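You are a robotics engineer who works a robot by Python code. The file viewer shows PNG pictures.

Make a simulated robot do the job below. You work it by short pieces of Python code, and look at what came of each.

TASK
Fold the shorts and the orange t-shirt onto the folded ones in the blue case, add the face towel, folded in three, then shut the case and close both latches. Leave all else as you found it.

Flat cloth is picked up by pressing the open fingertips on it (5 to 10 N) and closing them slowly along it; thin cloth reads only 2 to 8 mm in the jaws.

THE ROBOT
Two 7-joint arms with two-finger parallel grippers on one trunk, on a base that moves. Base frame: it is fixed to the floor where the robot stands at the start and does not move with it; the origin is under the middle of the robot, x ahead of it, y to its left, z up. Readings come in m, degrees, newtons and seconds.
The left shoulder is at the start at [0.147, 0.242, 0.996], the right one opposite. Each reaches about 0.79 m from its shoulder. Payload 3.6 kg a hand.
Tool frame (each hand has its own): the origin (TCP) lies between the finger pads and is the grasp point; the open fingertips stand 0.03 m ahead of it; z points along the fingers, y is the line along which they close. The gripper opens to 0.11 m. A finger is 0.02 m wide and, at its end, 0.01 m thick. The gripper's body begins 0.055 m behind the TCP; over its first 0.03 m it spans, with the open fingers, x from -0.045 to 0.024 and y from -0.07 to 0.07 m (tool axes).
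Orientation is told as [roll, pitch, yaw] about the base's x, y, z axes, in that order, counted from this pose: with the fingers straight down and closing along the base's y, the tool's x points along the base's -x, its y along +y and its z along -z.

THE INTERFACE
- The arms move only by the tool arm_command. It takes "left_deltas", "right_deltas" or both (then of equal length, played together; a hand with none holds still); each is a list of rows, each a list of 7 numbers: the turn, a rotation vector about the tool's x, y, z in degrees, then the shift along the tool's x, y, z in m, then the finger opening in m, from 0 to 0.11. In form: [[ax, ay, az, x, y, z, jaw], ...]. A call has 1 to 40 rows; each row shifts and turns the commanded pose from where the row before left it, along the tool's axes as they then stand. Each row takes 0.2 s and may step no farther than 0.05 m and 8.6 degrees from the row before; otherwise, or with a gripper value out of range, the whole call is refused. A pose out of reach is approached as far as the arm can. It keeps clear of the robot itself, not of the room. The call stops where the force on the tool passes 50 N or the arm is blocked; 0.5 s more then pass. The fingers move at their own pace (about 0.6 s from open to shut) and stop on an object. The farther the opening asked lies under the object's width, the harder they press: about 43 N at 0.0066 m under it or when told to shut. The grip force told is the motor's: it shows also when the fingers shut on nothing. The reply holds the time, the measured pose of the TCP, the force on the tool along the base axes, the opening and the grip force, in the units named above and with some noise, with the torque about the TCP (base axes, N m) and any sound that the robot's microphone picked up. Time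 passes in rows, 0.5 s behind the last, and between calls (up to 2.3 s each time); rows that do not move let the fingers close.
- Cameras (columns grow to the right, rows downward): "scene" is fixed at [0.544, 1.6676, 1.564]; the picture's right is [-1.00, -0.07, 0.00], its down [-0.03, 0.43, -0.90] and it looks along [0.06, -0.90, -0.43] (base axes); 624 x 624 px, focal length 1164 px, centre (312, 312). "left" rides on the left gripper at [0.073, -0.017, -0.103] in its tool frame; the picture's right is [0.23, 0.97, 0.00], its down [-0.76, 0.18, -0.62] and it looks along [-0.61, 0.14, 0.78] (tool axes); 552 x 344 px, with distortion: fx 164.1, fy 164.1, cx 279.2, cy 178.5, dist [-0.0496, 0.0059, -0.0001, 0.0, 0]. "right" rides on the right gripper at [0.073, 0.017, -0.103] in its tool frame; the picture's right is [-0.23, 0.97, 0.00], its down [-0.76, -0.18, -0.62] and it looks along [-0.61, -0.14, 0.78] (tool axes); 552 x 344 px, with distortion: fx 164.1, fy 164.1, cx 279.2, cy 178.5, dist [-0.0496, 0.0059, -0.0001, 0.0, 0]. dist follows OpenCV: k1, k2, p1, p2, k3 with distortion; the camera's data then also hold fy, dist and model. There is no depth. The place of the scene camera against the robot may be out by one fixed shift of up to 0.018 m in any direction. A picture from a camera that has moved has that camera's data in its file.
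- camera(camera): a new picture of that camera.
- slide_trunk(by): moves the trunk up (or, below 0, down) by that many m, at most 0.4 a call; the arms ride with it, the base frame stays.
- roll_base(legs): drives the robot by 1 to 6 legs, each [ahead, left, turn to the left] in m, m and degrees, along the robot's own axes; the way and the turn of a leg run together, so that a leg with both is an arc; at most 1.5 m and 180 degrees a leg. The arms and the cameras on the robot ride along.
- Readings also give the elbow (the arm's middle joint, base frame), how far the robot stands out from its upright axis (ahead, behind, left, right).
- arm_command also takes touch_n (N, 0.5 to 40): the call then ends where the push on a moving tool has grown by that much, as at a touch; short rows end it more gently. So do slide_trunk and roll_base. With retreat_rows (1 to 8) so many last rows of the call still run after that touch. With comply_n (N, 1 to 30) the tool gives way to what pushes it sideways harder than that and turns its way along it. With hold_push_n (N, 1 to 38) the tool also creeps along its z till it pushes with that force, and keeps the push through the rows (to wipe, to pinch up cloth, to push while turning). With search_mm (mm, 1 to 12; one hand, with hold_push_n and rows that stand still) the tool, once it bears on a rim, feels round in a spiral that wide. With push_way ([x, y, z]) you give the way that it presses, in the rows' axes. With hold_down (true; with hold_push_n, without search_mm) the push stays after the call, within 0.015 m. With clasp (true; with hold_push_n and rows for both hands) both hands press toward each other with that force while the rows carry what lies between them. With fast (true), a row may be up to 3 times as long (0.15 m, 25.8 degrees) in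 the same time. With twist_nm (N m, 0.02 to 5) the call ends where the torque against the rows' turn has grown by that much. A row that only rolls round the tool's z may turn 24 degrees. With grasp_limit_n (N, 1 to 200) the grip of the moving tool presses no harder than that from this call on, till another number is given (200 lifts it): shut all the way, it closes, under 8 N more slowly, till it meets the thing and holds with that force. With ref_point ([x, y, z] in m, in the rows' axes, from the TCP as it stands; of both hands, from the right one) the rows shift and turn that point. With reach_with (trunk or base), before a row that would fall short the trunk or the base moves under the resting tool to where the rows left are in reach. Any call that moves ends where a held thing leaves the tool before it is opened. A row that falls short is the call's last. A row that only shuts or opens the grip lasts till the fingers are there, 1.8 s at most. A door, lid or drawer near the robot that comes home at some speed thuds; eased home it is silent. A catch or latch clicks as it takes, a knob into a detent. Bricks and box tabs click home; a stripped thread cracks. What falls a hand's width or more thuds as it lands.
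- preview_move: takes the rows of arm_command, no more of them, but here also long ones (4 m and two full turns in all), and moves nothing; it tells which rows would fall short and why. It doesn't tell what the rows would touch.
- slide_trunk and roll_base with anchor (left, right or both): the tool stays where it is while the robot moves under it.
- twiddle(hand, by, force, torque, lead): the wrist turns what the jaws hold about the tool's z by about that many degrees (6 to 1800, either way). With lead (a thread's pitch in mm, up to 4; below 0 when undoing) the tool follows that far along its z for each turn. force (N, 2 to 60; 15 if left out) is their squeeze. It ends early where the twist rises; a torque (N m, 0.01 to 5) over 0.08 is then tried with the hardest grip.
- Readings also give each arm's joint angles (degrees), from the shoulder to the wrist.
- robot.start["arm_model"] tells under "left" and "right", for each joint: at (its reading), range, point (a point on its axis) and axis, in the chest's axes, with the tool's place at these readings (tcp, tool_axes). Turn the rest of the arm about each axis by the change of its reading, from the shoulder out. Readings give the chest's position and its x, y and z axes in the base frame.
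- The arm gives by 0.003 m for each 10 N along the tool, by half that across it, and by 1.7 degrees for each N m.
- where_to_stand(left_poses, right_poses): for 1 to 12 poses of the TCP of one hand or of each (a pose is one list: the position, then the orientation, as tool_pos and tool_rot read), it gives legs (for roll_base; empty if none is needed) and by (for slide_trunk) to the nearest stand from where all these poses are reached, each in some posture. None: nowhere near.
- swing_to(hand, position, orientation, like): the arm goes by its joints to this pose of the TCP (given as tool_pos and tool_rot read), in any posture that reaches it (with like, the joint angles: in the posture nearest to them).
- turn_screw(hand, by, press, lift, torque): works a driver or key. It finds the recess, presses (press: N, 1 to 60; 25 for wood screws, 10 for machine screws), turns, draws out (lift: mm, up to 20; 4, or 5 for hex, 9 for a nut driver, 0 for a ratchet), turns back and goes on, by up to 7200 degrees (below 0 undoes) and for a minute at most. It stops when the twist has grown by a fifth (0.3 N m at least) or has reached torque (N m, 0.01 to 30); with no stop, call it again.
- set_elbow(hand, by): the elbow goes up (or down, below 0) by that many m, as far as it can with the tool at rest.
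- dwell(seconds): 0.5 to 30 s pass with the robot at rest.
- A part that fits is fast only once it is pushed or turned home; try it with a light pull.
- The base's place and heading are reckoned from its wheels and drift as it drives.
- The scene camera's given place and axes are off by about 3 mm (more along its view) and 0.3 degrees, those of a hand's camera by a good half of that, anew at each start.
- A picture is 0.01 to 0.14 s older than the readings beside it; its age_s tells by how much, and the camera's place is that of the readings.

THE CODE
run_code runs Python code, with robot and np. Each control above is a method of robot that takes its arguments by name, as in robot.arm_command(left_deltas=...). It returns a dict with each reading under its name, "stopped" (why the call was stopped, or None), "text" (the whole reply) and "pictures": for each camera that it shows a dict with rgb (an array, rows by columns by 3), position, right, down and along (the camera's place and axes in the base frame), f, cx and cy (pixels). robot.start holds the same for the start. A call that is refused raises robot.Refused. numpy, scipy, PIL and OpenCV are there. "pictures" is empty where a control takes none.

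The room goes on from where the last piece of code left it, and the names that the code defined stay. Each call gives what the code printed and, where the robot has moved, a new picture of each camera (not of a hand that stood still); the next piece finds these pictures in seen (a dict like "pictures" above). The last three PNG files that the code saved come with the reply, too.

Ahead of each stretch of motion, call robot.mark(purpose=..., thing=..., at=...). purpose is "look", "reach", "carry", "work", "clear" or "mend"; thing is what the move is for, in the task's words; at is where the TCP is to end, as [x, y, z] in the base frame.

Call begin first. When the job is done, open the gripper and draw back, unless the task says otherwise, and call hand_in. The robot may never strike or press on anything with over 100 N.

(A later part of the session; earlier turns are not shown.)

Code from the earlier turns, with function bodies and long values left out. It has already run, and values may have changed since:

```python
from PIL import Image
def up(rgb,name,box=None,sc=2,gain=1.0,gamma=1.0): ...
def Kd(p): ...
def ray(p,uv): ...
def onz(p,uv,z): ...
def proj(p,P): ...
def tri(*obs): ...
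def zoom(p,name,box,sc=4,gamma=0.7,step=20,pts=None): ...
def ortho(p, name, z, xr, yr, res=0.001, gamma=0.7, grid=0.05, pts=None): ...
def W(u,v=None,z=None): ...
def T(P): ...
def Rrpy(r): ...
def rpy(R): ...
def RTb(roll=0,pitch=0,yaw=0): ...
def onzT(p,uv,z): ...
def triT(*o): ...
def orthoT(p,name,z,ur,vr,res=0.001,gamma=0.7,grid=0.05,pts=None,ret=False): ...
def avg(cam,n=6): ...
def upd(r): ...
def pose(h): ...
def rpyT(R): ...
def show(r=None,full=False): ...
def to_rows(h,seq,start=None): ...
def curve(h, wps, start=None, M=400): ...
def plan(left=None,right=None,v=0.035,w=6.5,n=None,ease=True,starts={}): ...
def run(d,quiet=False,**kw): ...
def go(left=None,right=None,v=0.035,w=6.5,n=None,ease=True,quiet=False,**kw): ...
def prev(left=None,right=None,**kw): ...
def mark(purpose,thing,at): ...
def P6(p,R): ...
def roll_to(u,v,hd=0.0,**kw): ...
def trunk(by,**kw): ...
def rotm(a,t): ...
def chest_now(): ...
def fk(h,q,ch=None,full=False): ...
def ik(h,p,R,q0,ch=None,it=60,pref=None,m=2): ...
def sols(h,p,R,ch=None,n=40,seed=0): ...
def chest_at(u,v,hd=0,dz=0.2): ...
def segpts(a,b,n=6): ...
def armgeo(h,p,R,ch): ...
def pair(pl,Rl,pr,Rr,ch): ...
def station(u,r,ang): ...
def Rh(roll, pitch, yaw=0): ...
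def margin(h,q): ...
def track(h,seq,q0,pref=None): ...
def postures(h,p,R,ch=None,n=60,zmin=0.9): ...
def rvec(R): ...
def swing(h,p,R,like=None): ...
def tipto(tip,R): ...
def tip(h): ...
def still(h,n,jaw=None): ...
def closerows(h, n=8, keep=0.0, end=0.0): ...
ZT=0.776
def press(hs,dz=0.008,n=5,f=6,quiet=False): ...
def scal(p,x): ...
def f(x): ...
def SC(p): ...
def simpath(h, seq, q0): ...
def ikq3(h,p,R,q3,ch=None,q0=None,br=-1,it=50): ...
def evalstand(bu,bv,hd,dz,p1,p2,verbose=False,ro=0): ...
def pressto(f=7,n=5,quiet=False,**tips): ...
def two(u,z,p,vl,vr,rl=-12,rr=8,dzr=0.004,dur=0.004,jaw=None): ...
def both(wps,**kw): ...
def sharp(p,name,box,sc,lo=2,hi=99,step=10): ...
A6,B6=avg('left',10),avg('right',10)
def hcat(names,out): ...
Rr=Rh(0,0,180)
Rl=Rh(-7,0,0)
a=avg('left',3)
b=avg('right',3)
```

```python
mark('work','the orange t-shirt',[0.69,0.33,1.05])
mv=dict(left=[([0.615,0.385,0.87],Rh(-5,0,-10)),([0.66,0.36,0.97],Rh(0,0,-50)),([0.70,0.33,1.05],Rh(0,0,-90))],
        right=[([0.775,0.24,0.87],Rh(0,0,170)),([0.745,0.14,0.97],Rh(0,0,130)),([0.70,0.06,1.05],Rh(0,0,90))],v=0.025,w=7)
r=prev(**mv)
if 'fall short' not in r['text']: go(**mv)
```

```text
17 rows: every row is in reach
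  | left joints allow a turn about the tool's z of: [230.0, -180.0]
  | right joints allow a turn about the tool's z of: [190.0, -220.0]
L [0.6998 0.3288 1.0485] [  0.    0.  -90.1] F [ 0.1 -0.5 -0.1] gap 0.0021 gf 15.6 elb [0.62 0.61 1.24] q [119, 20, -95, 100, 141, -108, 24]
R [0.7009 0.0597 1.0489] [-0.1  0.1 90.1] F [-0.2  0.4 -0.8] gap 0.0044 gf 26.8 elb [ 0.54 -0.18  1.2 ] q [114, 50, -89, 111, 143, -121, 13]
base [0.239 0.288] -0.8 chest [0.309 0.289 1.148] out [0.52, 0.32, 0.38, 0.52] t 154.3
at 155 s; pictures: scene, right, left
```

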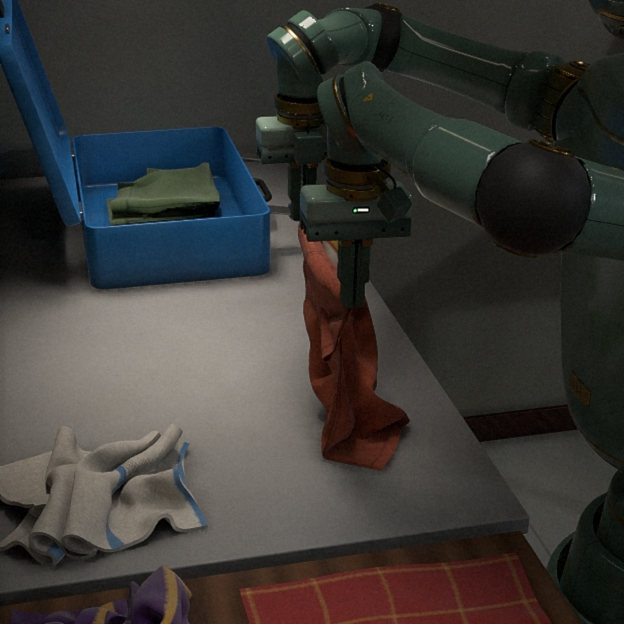

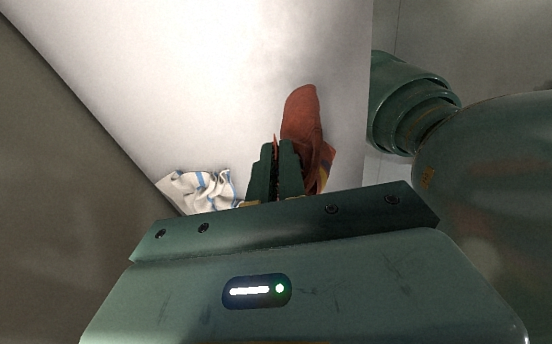

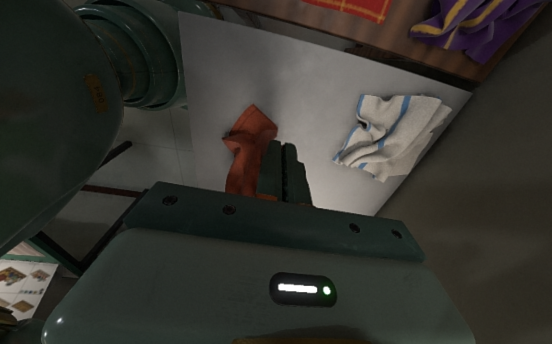

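```python
mark('work','the orange t-shirt',[0.62,0.40,1.24])
trunk(0.19)
Rl=Rh(0,0,-65);Rr=Rh(0,0,115)
mv=dict(left=[([0.615,0.42,1.24],Rl)],right=[([0.82,-0.02,1.24],Rr)],v=0.02)
r=prev(**mv)
if 'fall short' not in r['text']: go(**mv,touch_n=2.0)
print(np.linalg.norm(tip('left')-tip('right')))
```

```text
L [0.7009 0.3291 1.2378] [  0.    0.3 -90. ] F [ 0.1 -0.3 -0.2] gap 0.0021 gf 15.4 elb [0.58 0.59 1.43] q [111, 17, -97, 88, 142, -108, 15]
R [0.701  0.0597 1.238 ] [ 0.   0.1 90. ] F [-0.1  0.3 -0.8] gap 0.0044 gf 27.0 elb [ 0.51 -0.15  1.4 ] q [108, 44, -94, 99, 141, -117, 3]
base [0.239 0.288] -0.8 chest [0.26  0.289 1.336] out [0.52, 0.32, 0.37, 0.5] t 158.1
travel [-0.45, 0.313]
10 rows: every row is in reach
STOPPED: stopped in row 3 (right hand): the force on the tool changed by as much as was asked; the commanded pose now lies on the row's line, as far along as the tool got
  | left joints allow a turn about the tool's z of: [230.0, -180.0]
  | right joints allow a turn about the tool's z of: [210.0, -200.0]
  | stopped in row 3 (right hand): the force on the tool changed by as much as was asked; the commanded pose now lies on the row's line, as far along as the tool got
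L [0.6825 0.3471 1.2389] [  0.1  -0.2 -85. ] F [ 0.4 -2.1  0. ] gap 0.0021 gf 14.9 elb [0.57 0.61 1.43] q [112, 21, -98, 95, 142, -106, 21]
R [0.7253 0.0431 1.2401] [-0.2 -0.2 95.3] F [-0.1  2.3 -0.5] gap 0.0044 gf 26.6 elb [ 0.51 -0.15  1.39] q [106, 44, -92, 92, 140, -119, -7]
base [0.239 0.288] -0.8 chest [0.259 0.289 1.336] out [0.55, 0.32, 0.39, 0.5] t 160.7
0.3068454901022791
at 161 s; pictures: scene, right, left
```

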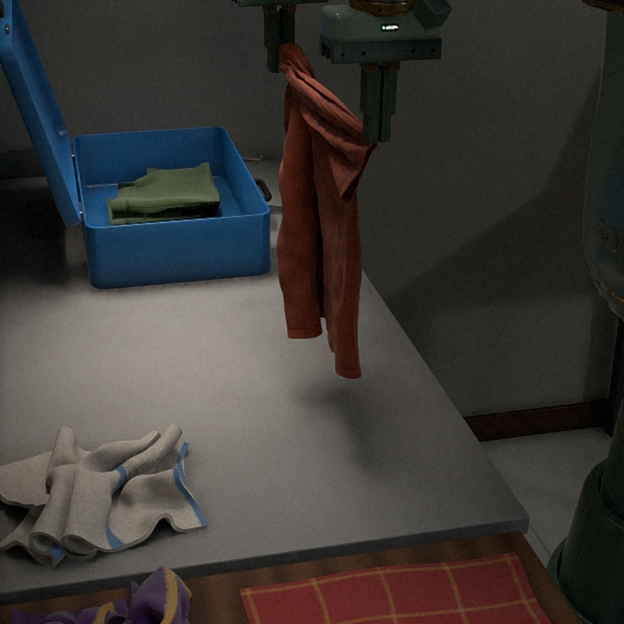

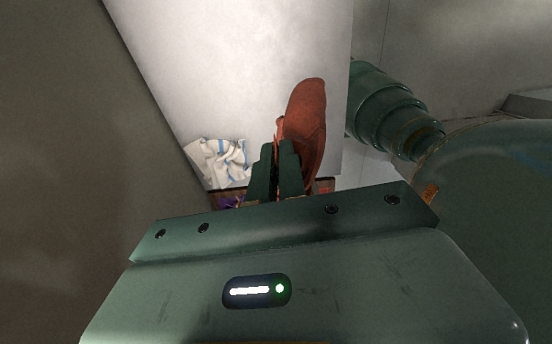

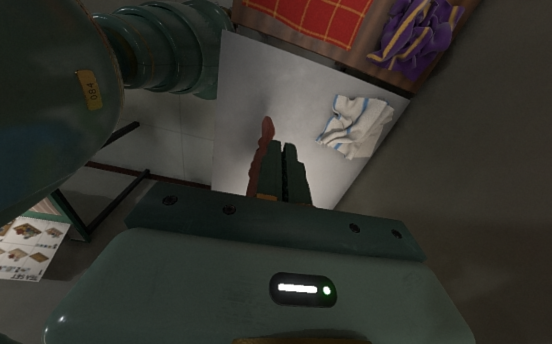

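```python
robot.dwell(seconds=2)
C7=SC(avg('scene',10));sharp(C7,'c.png',(240,20,420,390),3.6,step=20)
sharp(C7,'c2.png',(255,25,400,215),6.5,step=20)
b=avg('right',4);sharp(b,'b.png',(250,65,350,205),7)
```

```text
at 164 s; pictures: scene, c.png, c2.png, b.png
```

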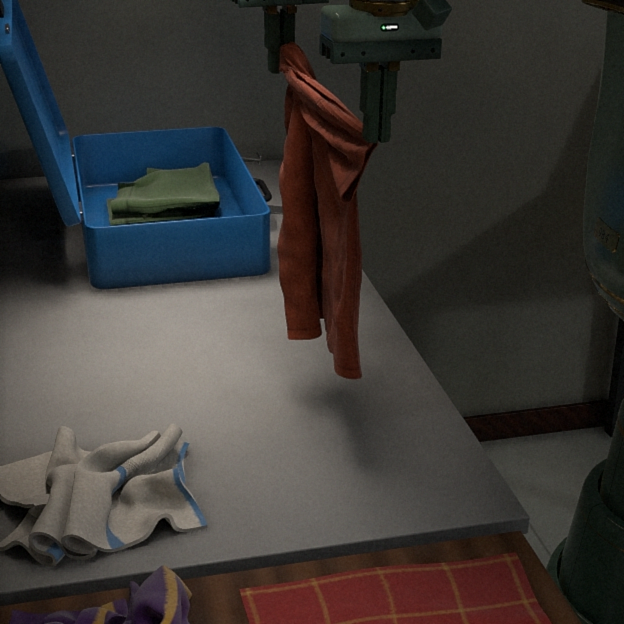

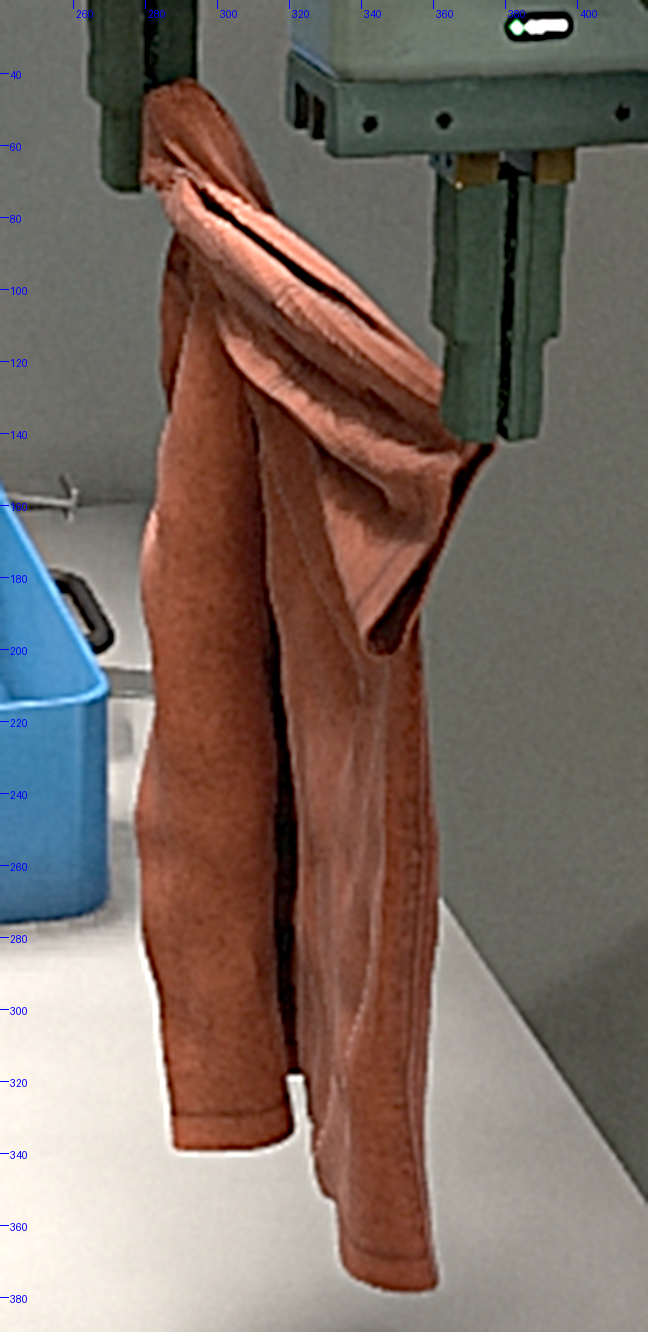

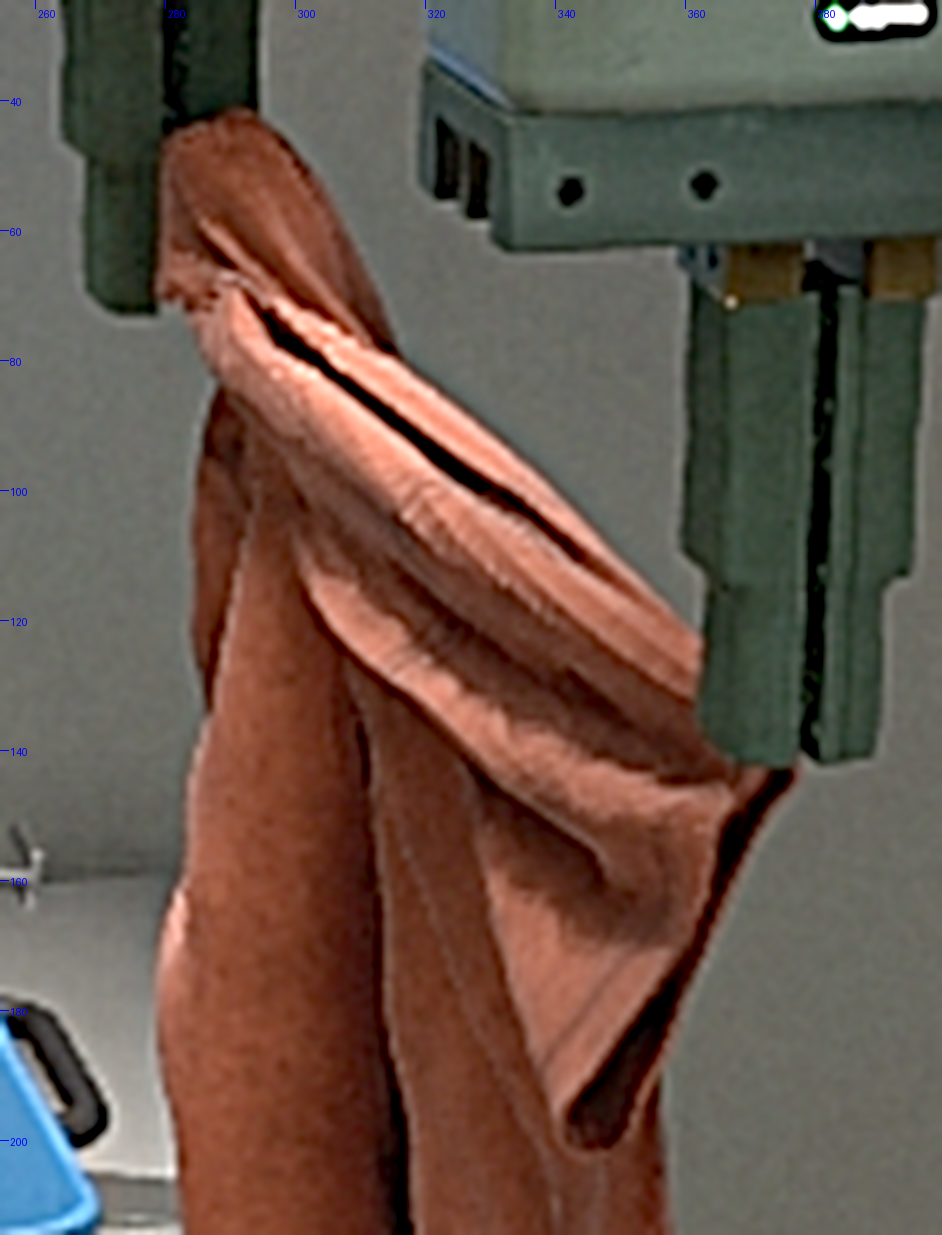

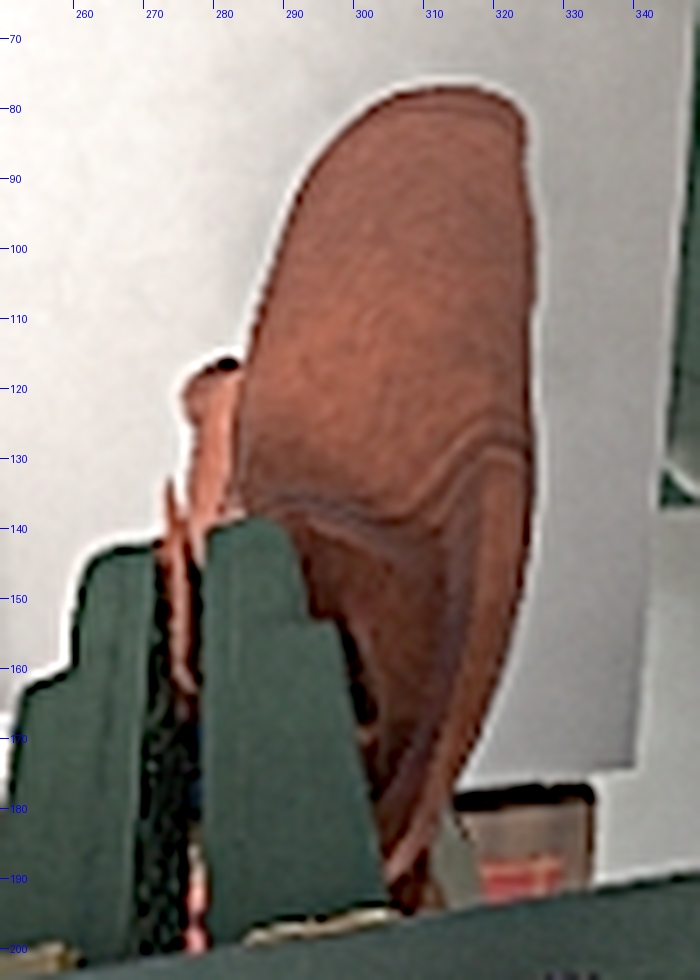

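```python
mark('carry','the orange t-shirt',[0.98,-0.02,1.17])
roll_to(0.34,-0.02,0)
print(tip('left'),tip('right'))
def hold2(u,z,p,vc,w,jaw=None,rl=0,rr=0):
    Rl=Rh(rl,p,-90);Rr=Rh(rr,p,90)
    return (tipto([u,vc+w/2,z],Rl),Rl,jaw),(tipto([u,vc-w/2,z],Rr),Rr,jaw)
Wd=0.302
r=prev(left=[hold2(1.0,1.15,-32,-0.02,Wd)[0]],right=[hold2(1.0,1.15,-32,-0.02,Wd)[1]],v=0.02)
```

```text
L [0.7801 0.041  1.2392] [  0.   -0.1 -84.4] F [ 0.1 -2.  -0.2] gap 0.0021 gf 15.6 elb [0.66 0.31 1.43] q [112, 21, -99, 94, 142, -106, 21]
R [ 0.825  -0.2616  1.2397] [-0.1  0.2 95.9] F [-0.3  2.2 -0.7] gap 0.0044 gf 26.8 elb [ 0.61 -0.46  1.39] q [106, 44, -92, 92, 140, -120, -6]
base [ 0.336 -0.022] -0.3 chest [ 0.357 -0.021  1.336] out [0.55, 0.31, 0.39, 0.5] t 166.9
[0.78012349 0.04095661 1.20920005] [ 0.82507508 -0.2616765   1.20970023]
14 rows: every row is in reach
at 168 s; pictures: scene, right, left
```

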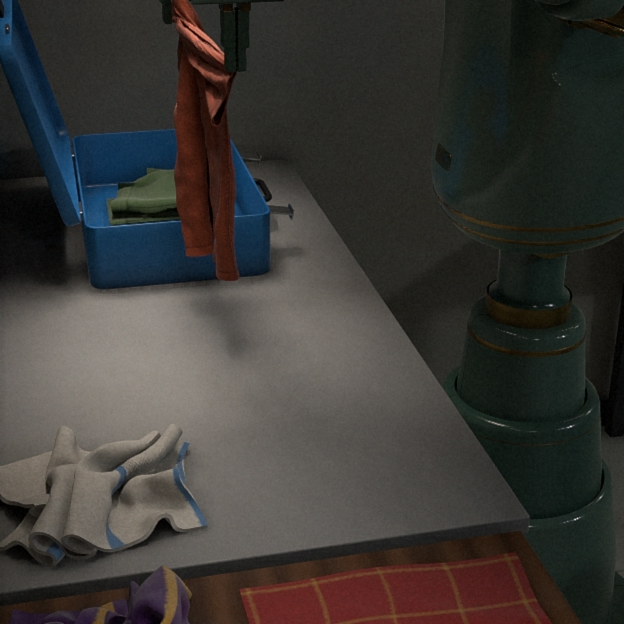

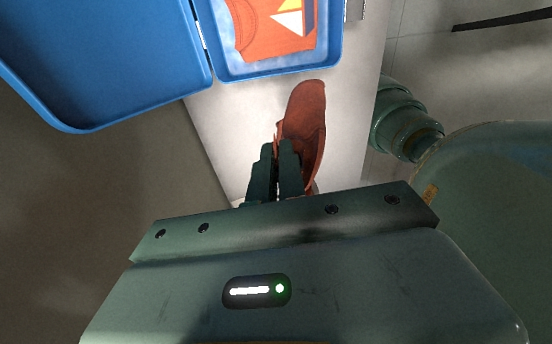

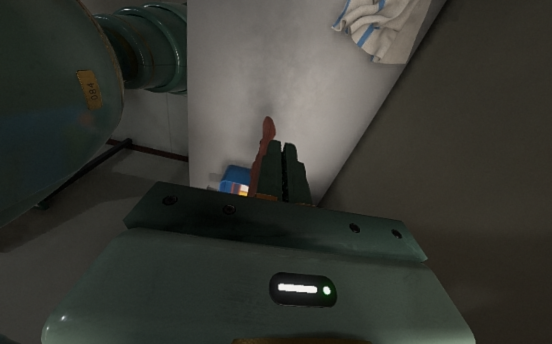

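```python
mark('work','the orange t-shirt',[0.62,0.0,0.83])
both([hold2(0.90,1.20,-18,-0.01,Wd),hold2(1.0,1.165,-32,0.0,Wd)],v=0.025,quiet=True)
upd(robot.dwell(seconds=1.0))
c=SC(avg('scene',1));zoom(c,'c.png',(0,0,400,450),2.5,gamma=0.5)
both([hold2(0.975,1.12,-30,0.0,Wd),hold2(0.87,1.01,-20,0.0,Wd),hold2(0.75,0.895,-10,0.0,Wd),hold2(0.66,0.82,-10,0.0,Wd),hold2(0.61,0.80,-10,0.0,Wd)],v=0.035)
```

```text
13 rows: every row is in reach
18 rows: every row is in reach
  | left joints allow a turn about the tool's z of: [220.0, -220.0]
  | right joints allow a turn about the tool's z of: [210.0, -230.0]
L [0.6039 0.1494 0.8307] [  9.7   0.2 -89.9] F [-0.  -0.8  0. ] gap 0.0021 gf 15.3 elb [0.56 0.4  1.16] q [52, 40, -112, 113, 49, -78, 29]
R [ 0.6052 -0.1506  0.8283] [-10.   -0.1  90. ] F [0.4 0.9 0.4] gap 0.0044 gf 26.4 elb [ 0.57 -0.41  1.14] q [50, 33, -110, 110, 51, -82, 32]
base [ 0.336 -0.022] -0.3 chest [ 0.357 -0.022  1.336] out [0.32, 0.31, 0.49, 0.46] t 179.6
at 180 s; pictures: scene, right, left, c.png
```

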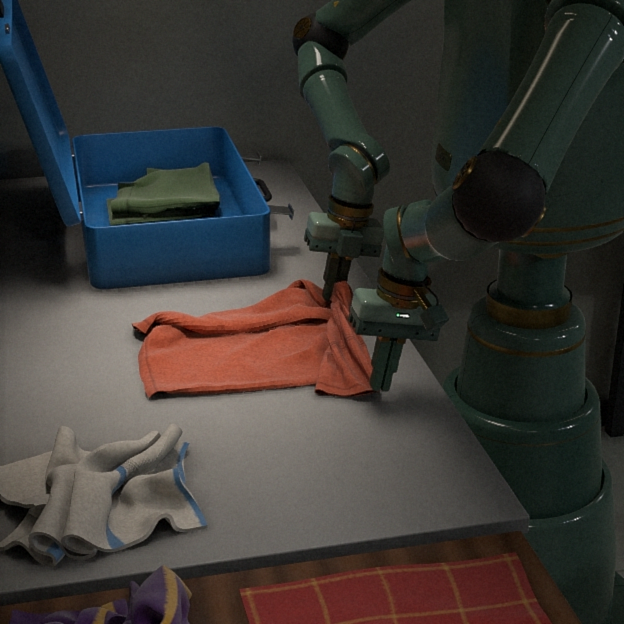

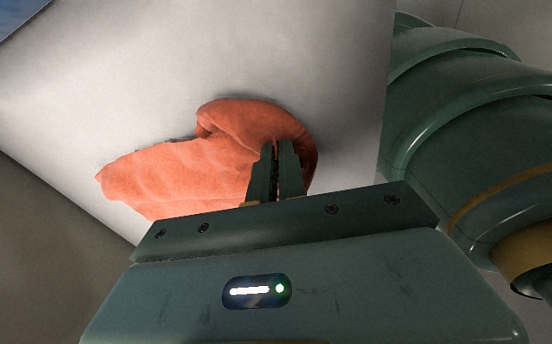

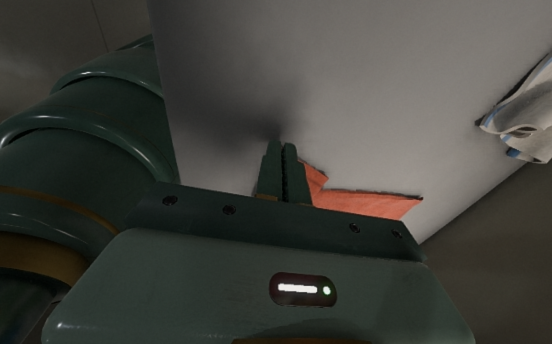

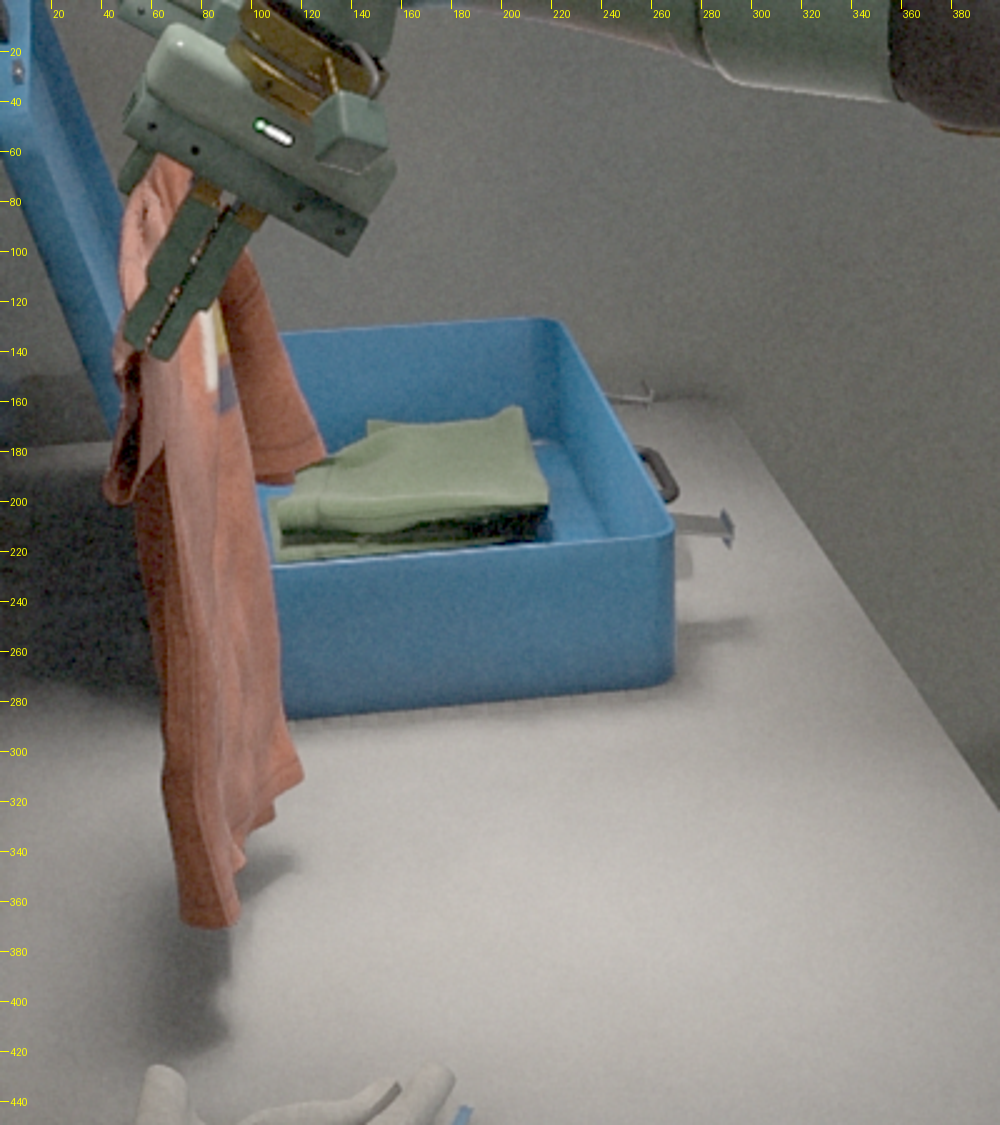

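```python
mark('reach','the orange t-shirt',[0.70,-0.22,0.98])
Rr=Rh(0,-10,90)
go(right=[(tipto([0.61,-0.15,0.802],Rr),Rr,0.035),(tipto([0.61,-0.15,0.86],Rr),Rr,0.04),([0.70,-0.20,1.0],Rh(0,0,90),0.11)],v=0.03)
B8=avg('right',8);C8=SC(avg('scene',8))
orthoT(B8,'o.png',ZT+0.012,(0.52,1.02),(-0.35,0.25),res=0.0005,gamma=1.0)
sharp(C8,'c.png',(120,265,400,410),4.8,step=20)
```

```text
| right joints allow a turn about the tool's z of: [160.0, -180.0]
L [0.6042 0.1495 0.8306] [  9.7   0.2 -89.9] F [-0.3  0.1  0. ] gap 0.0021 gf 15.3 elb [0.56 0.4  1.16] q [52, 40, -112, 113, 49, -78, 29]
R [ 0.6997 -0.1993  1.0004] [-0.1  0.1 90.2] F [ 0.4 -0.1 -0.4] gap 0.1097 gf 0.1 elb [ 0.6  -0.46  1.26] q [75, 45, -98, 118, 97, -94, 14]
base [ 0.336 -0.022] -0.3 chest [ 0.357 -0.021  1.336] out [0.43, 0.31, 0.49, 0.5] t 182.6
at 183 s; pictures: scene, right, o.png, c.png
```

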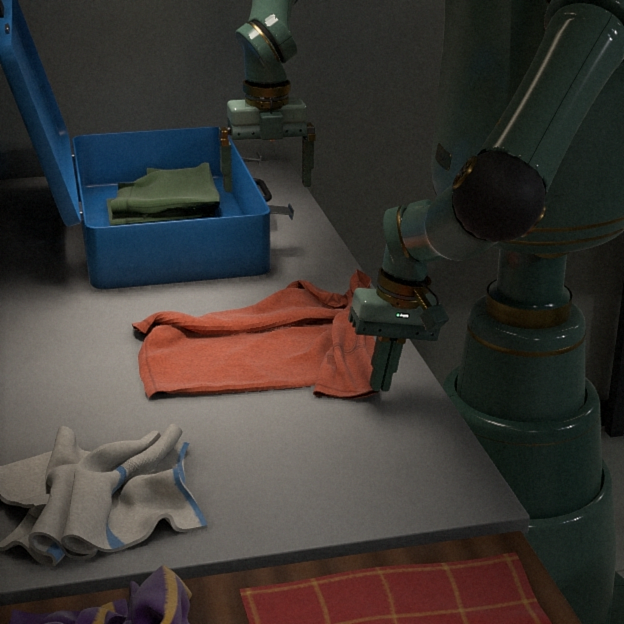

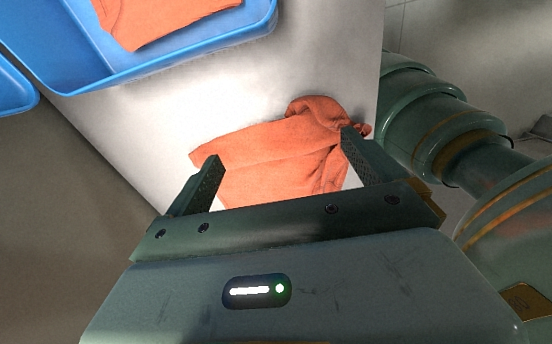

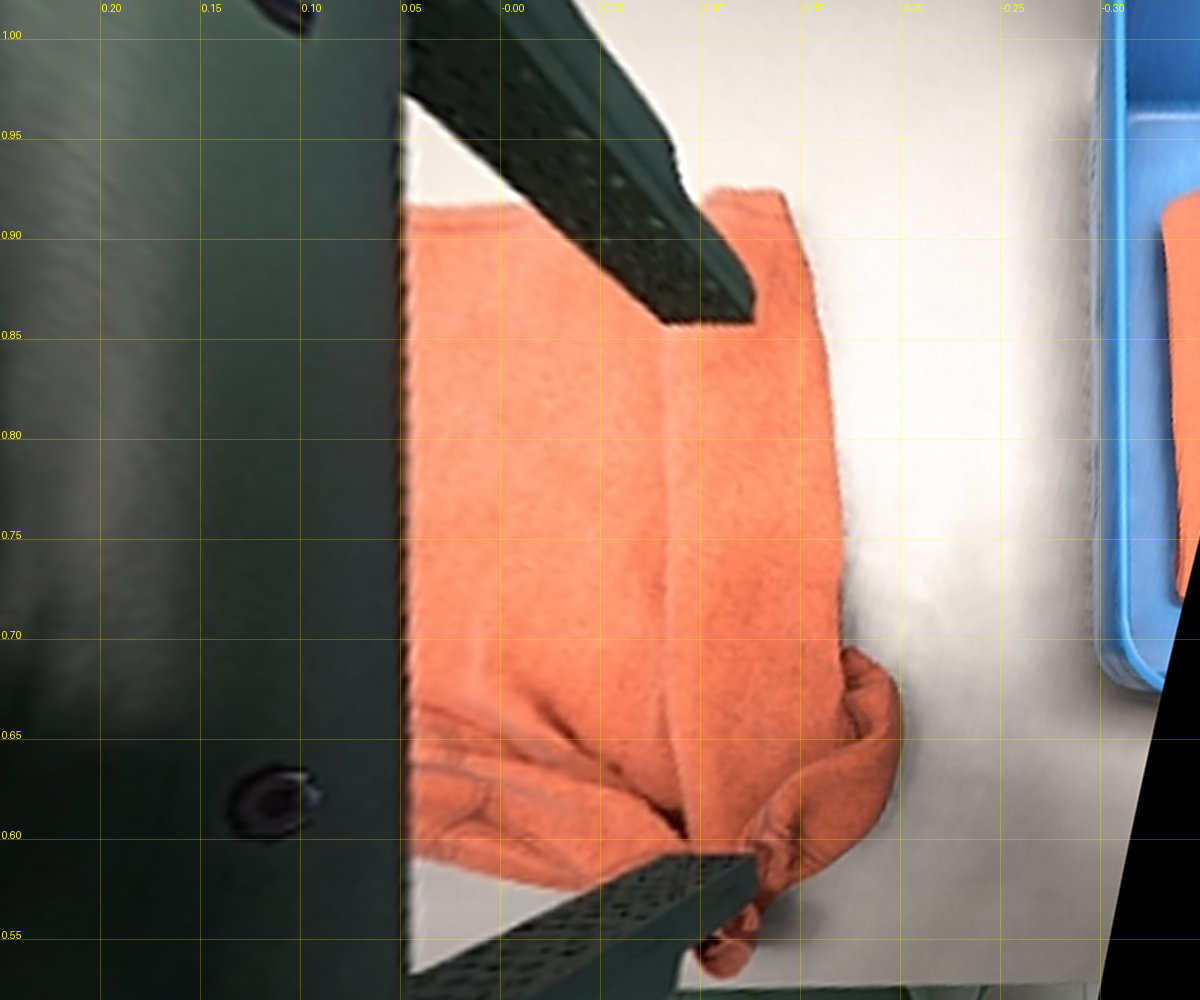

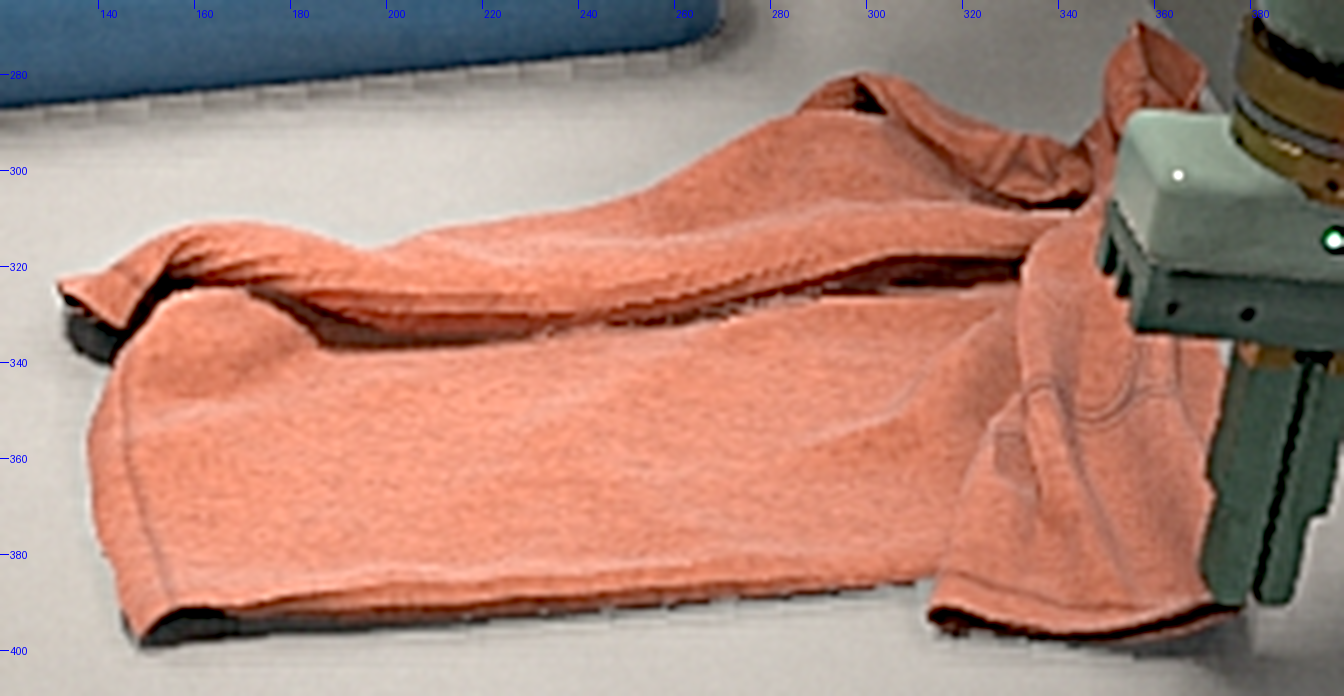

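```python
mark('reach','the orange t-shirt',[0.63,-0.19,0.90])
go(right=[([0.635,-0.175,0.915],Rh(0,0,90),0.11)],v=0.03)
B9=avg('right',8)
sharp(B9,'b.png',(190,50,370,200),7)
orthoT(B9,'o.png',ZT+0.02,(0.50,0.80),(-0.26,0.0),res=0.0003,gamma=1.0,grid=0.02)
```

```text
| right joints allow a turn about the tool's z of: [150.0, -200.0]
L [0.6041 0.1495 0.8307] [  9.7   0.2 -89.8] F [0.  0.  0.1] gap 0.0021 gf 15.0 elb [0.56 0.4  1.16] q [52, 40, -112, 113, 49, -78, 29]
R [ 0.6346 -0.1751  0.915 ] [-0.1 -0.1 89.7] F [-0.   0.2  0.1] gap 0.1097 gf 0.1 elb [ 0.59 -0.45  1.2 ] q [62, 41, -103, 119, 78, -88, 22]
base [ 0.336 -0.022] -0.3 chest [ 0.357 -0.022  1.336] out [0.37, 0.31, 0.49, 0.49] t 184.3
at 184 s; pictures: scene, right, b.png, o.png
```

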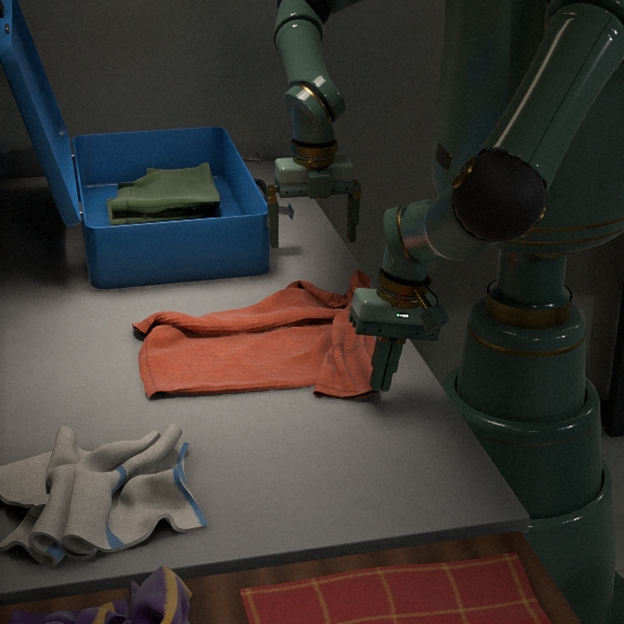

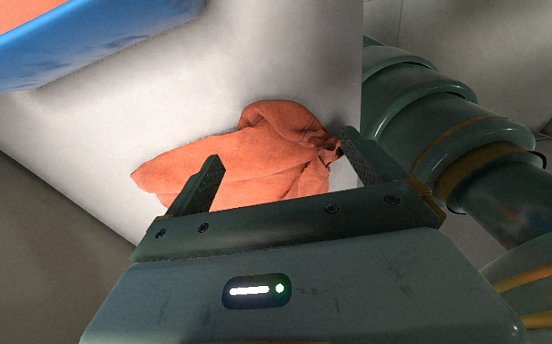

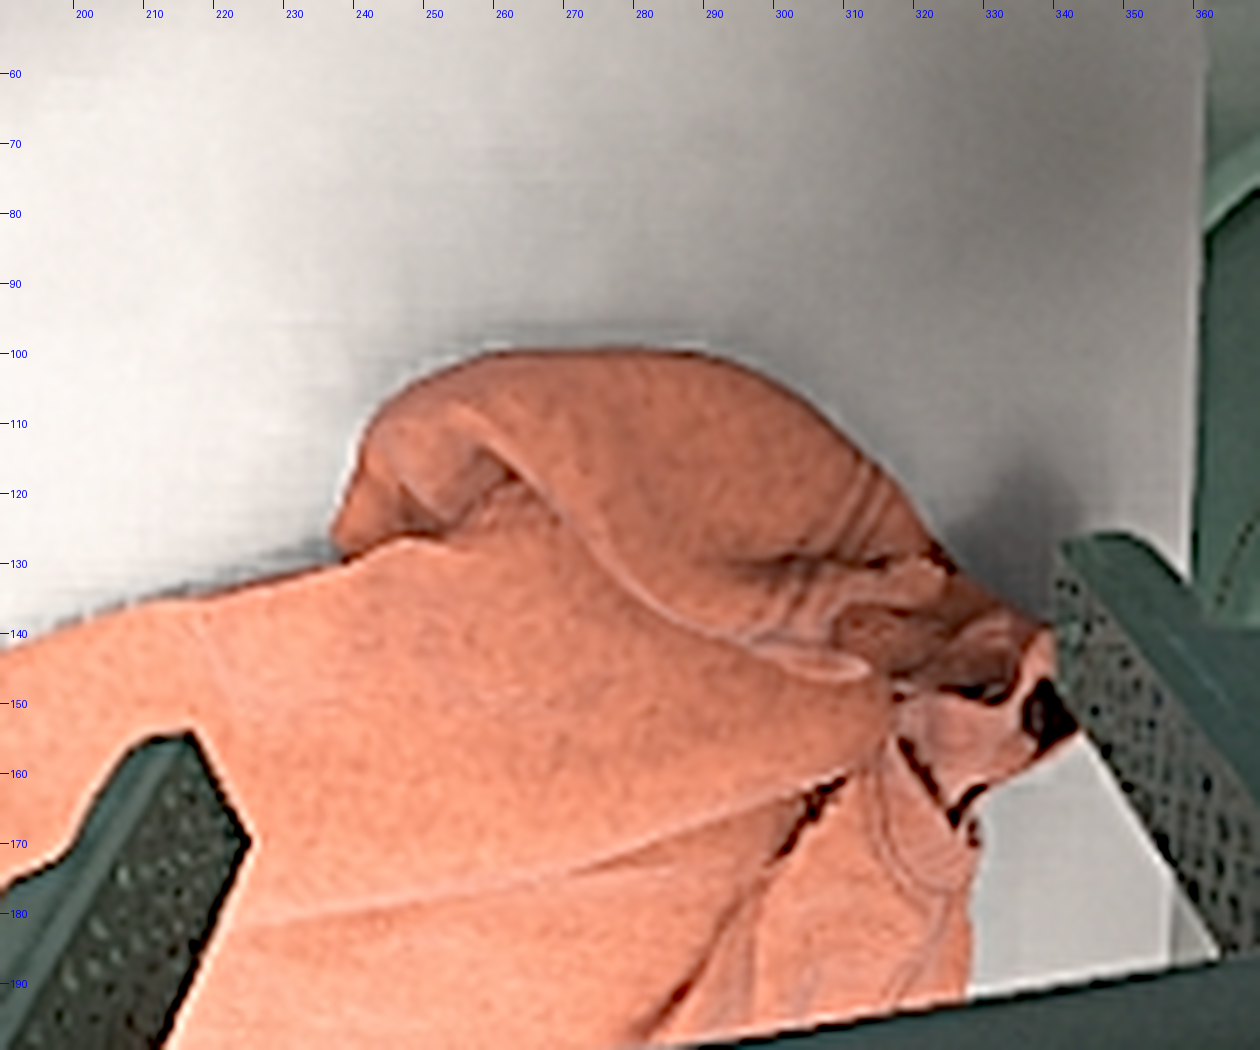

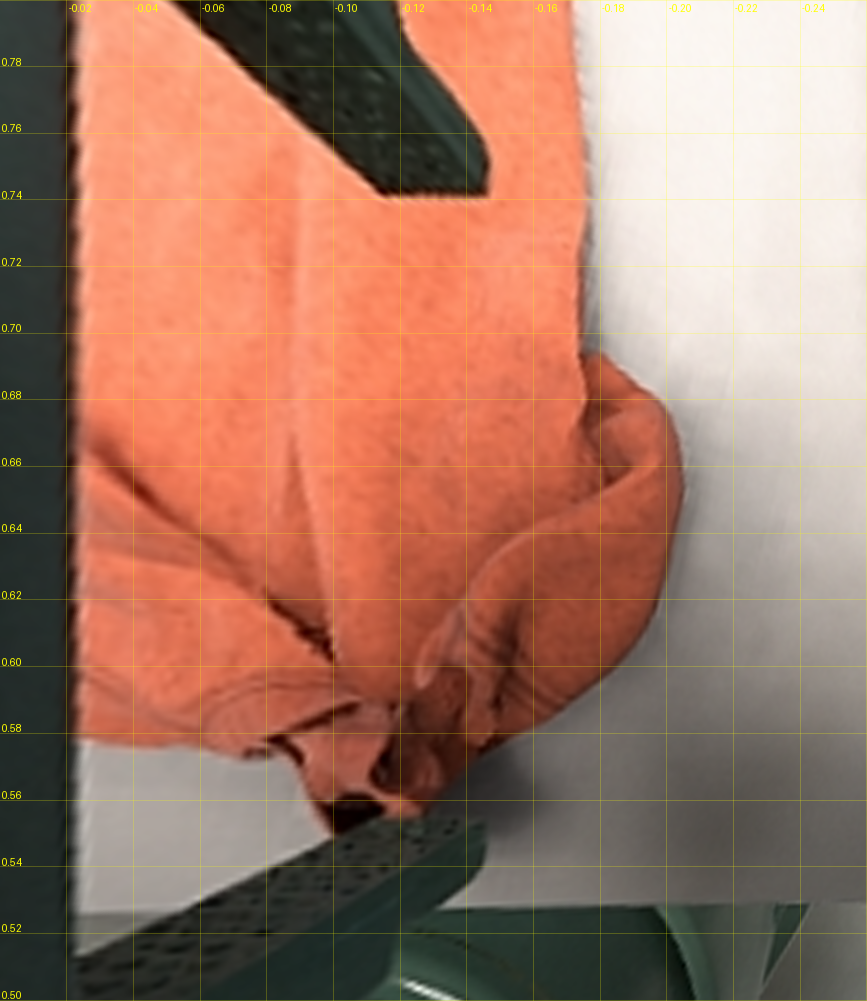

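```python
Rr=Rh(0,0,90)
go(right=[(tipto([0.640,-0.196,ZT+0.06],Rr),Rr,0.055),(tipto([0.640,-0.196,ZT+0.018],Rr),Rr,0.055)],v=0.025,quiet=True)
press(['right'],0.008,4,5,quiet=True)
r=run({'right_deltas':closerows('right',8)+still('right',1,0.0)},hold_push_n=5)
mark('work','the orange t-shirt',[0.61,-0.22,0.99])
go(right=[([0.63,-0.21,0.87],Rr),([0.61,-0.20,0.98],Rr)],v=0.025)
```

```text
tips [array([ 0.6395, -0.1958,  0.7831])]
  | right joints allow a turn about the tool's z of: [210.0, -200.0]
L [0.6039 0.1496 0.8307] [  9.7   0.2 -89.8] F [ 0.   0.1 -0.2] gap 0.0021 gf 15.7 elb [0.56 0.4  1.16] q [52, 40, -112, 113, 49, -78, 29]
R [ 0.6397 -0.1956  0.8134] [ 0.1  0.  90.4] F [0.2 0.7 3.5] gap 0.0062 gf 9.4 elb [ 0.57 -0.43  1.16] q [51, 38, -104, 100, 66, -73, 8]
base [ 0.336 -0.022] -0.3 chest [ 0.357 -0.021  1.336] out [0.36, 0.31, 0.49, 0.48] t 196.4
  | right joints allow a turn about the tool's z of: [140.0, -200.0]
L [0.6041 0.1494 0.8307] [  9.7   0.2 -89.9] F [ 0.1 -0.   0.2] gap 0.0021 gf 15.6 elb [0.56 0.4  1.16] q [52, 40, -112, 113, 49, -78, 29]
R [ 0.6098 -0.2005  0.9788] [ 0.2  0.  89.9] F [ 0.1  0.7 -0.6] gap 0.006 gf 8.4 elb [ 0.58 -0.48  1.23] q [68, 49, -101, 133, 86, -96, 27]
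base [ 0.336 -0.022] -0.3 chest [ 0.357 -0.022  1.336] out [0.33, 0.31, 0.49, 0.52] t 198.6
at 199 s; pictures: scene, right
```

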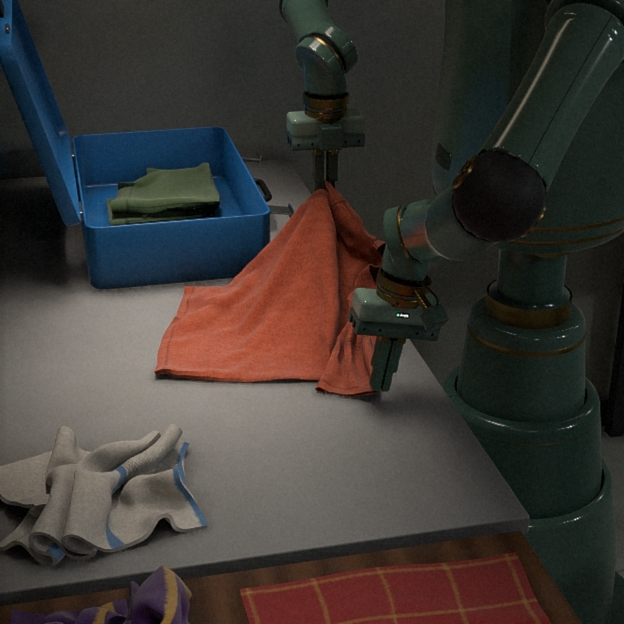

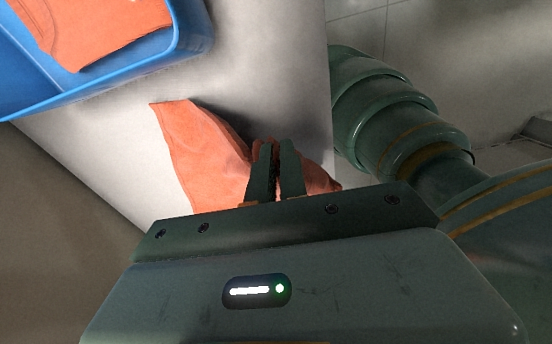

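```python
upd(robot.dwell(seconds=1.0))
B9=avg('right',6);C9=SC(avg('scene',8));A9=avg('left',6)
sharp(B9,'b.png',(200,90,370,215),7)
sharp(C9,'c.png',(240,160,420,400),5,step=20)
sharp(A9,'a.png',(230,120,430,230),6,step=20)
```

```text
at 200 s; pictures: scene, b.png, c.png, a.png
```

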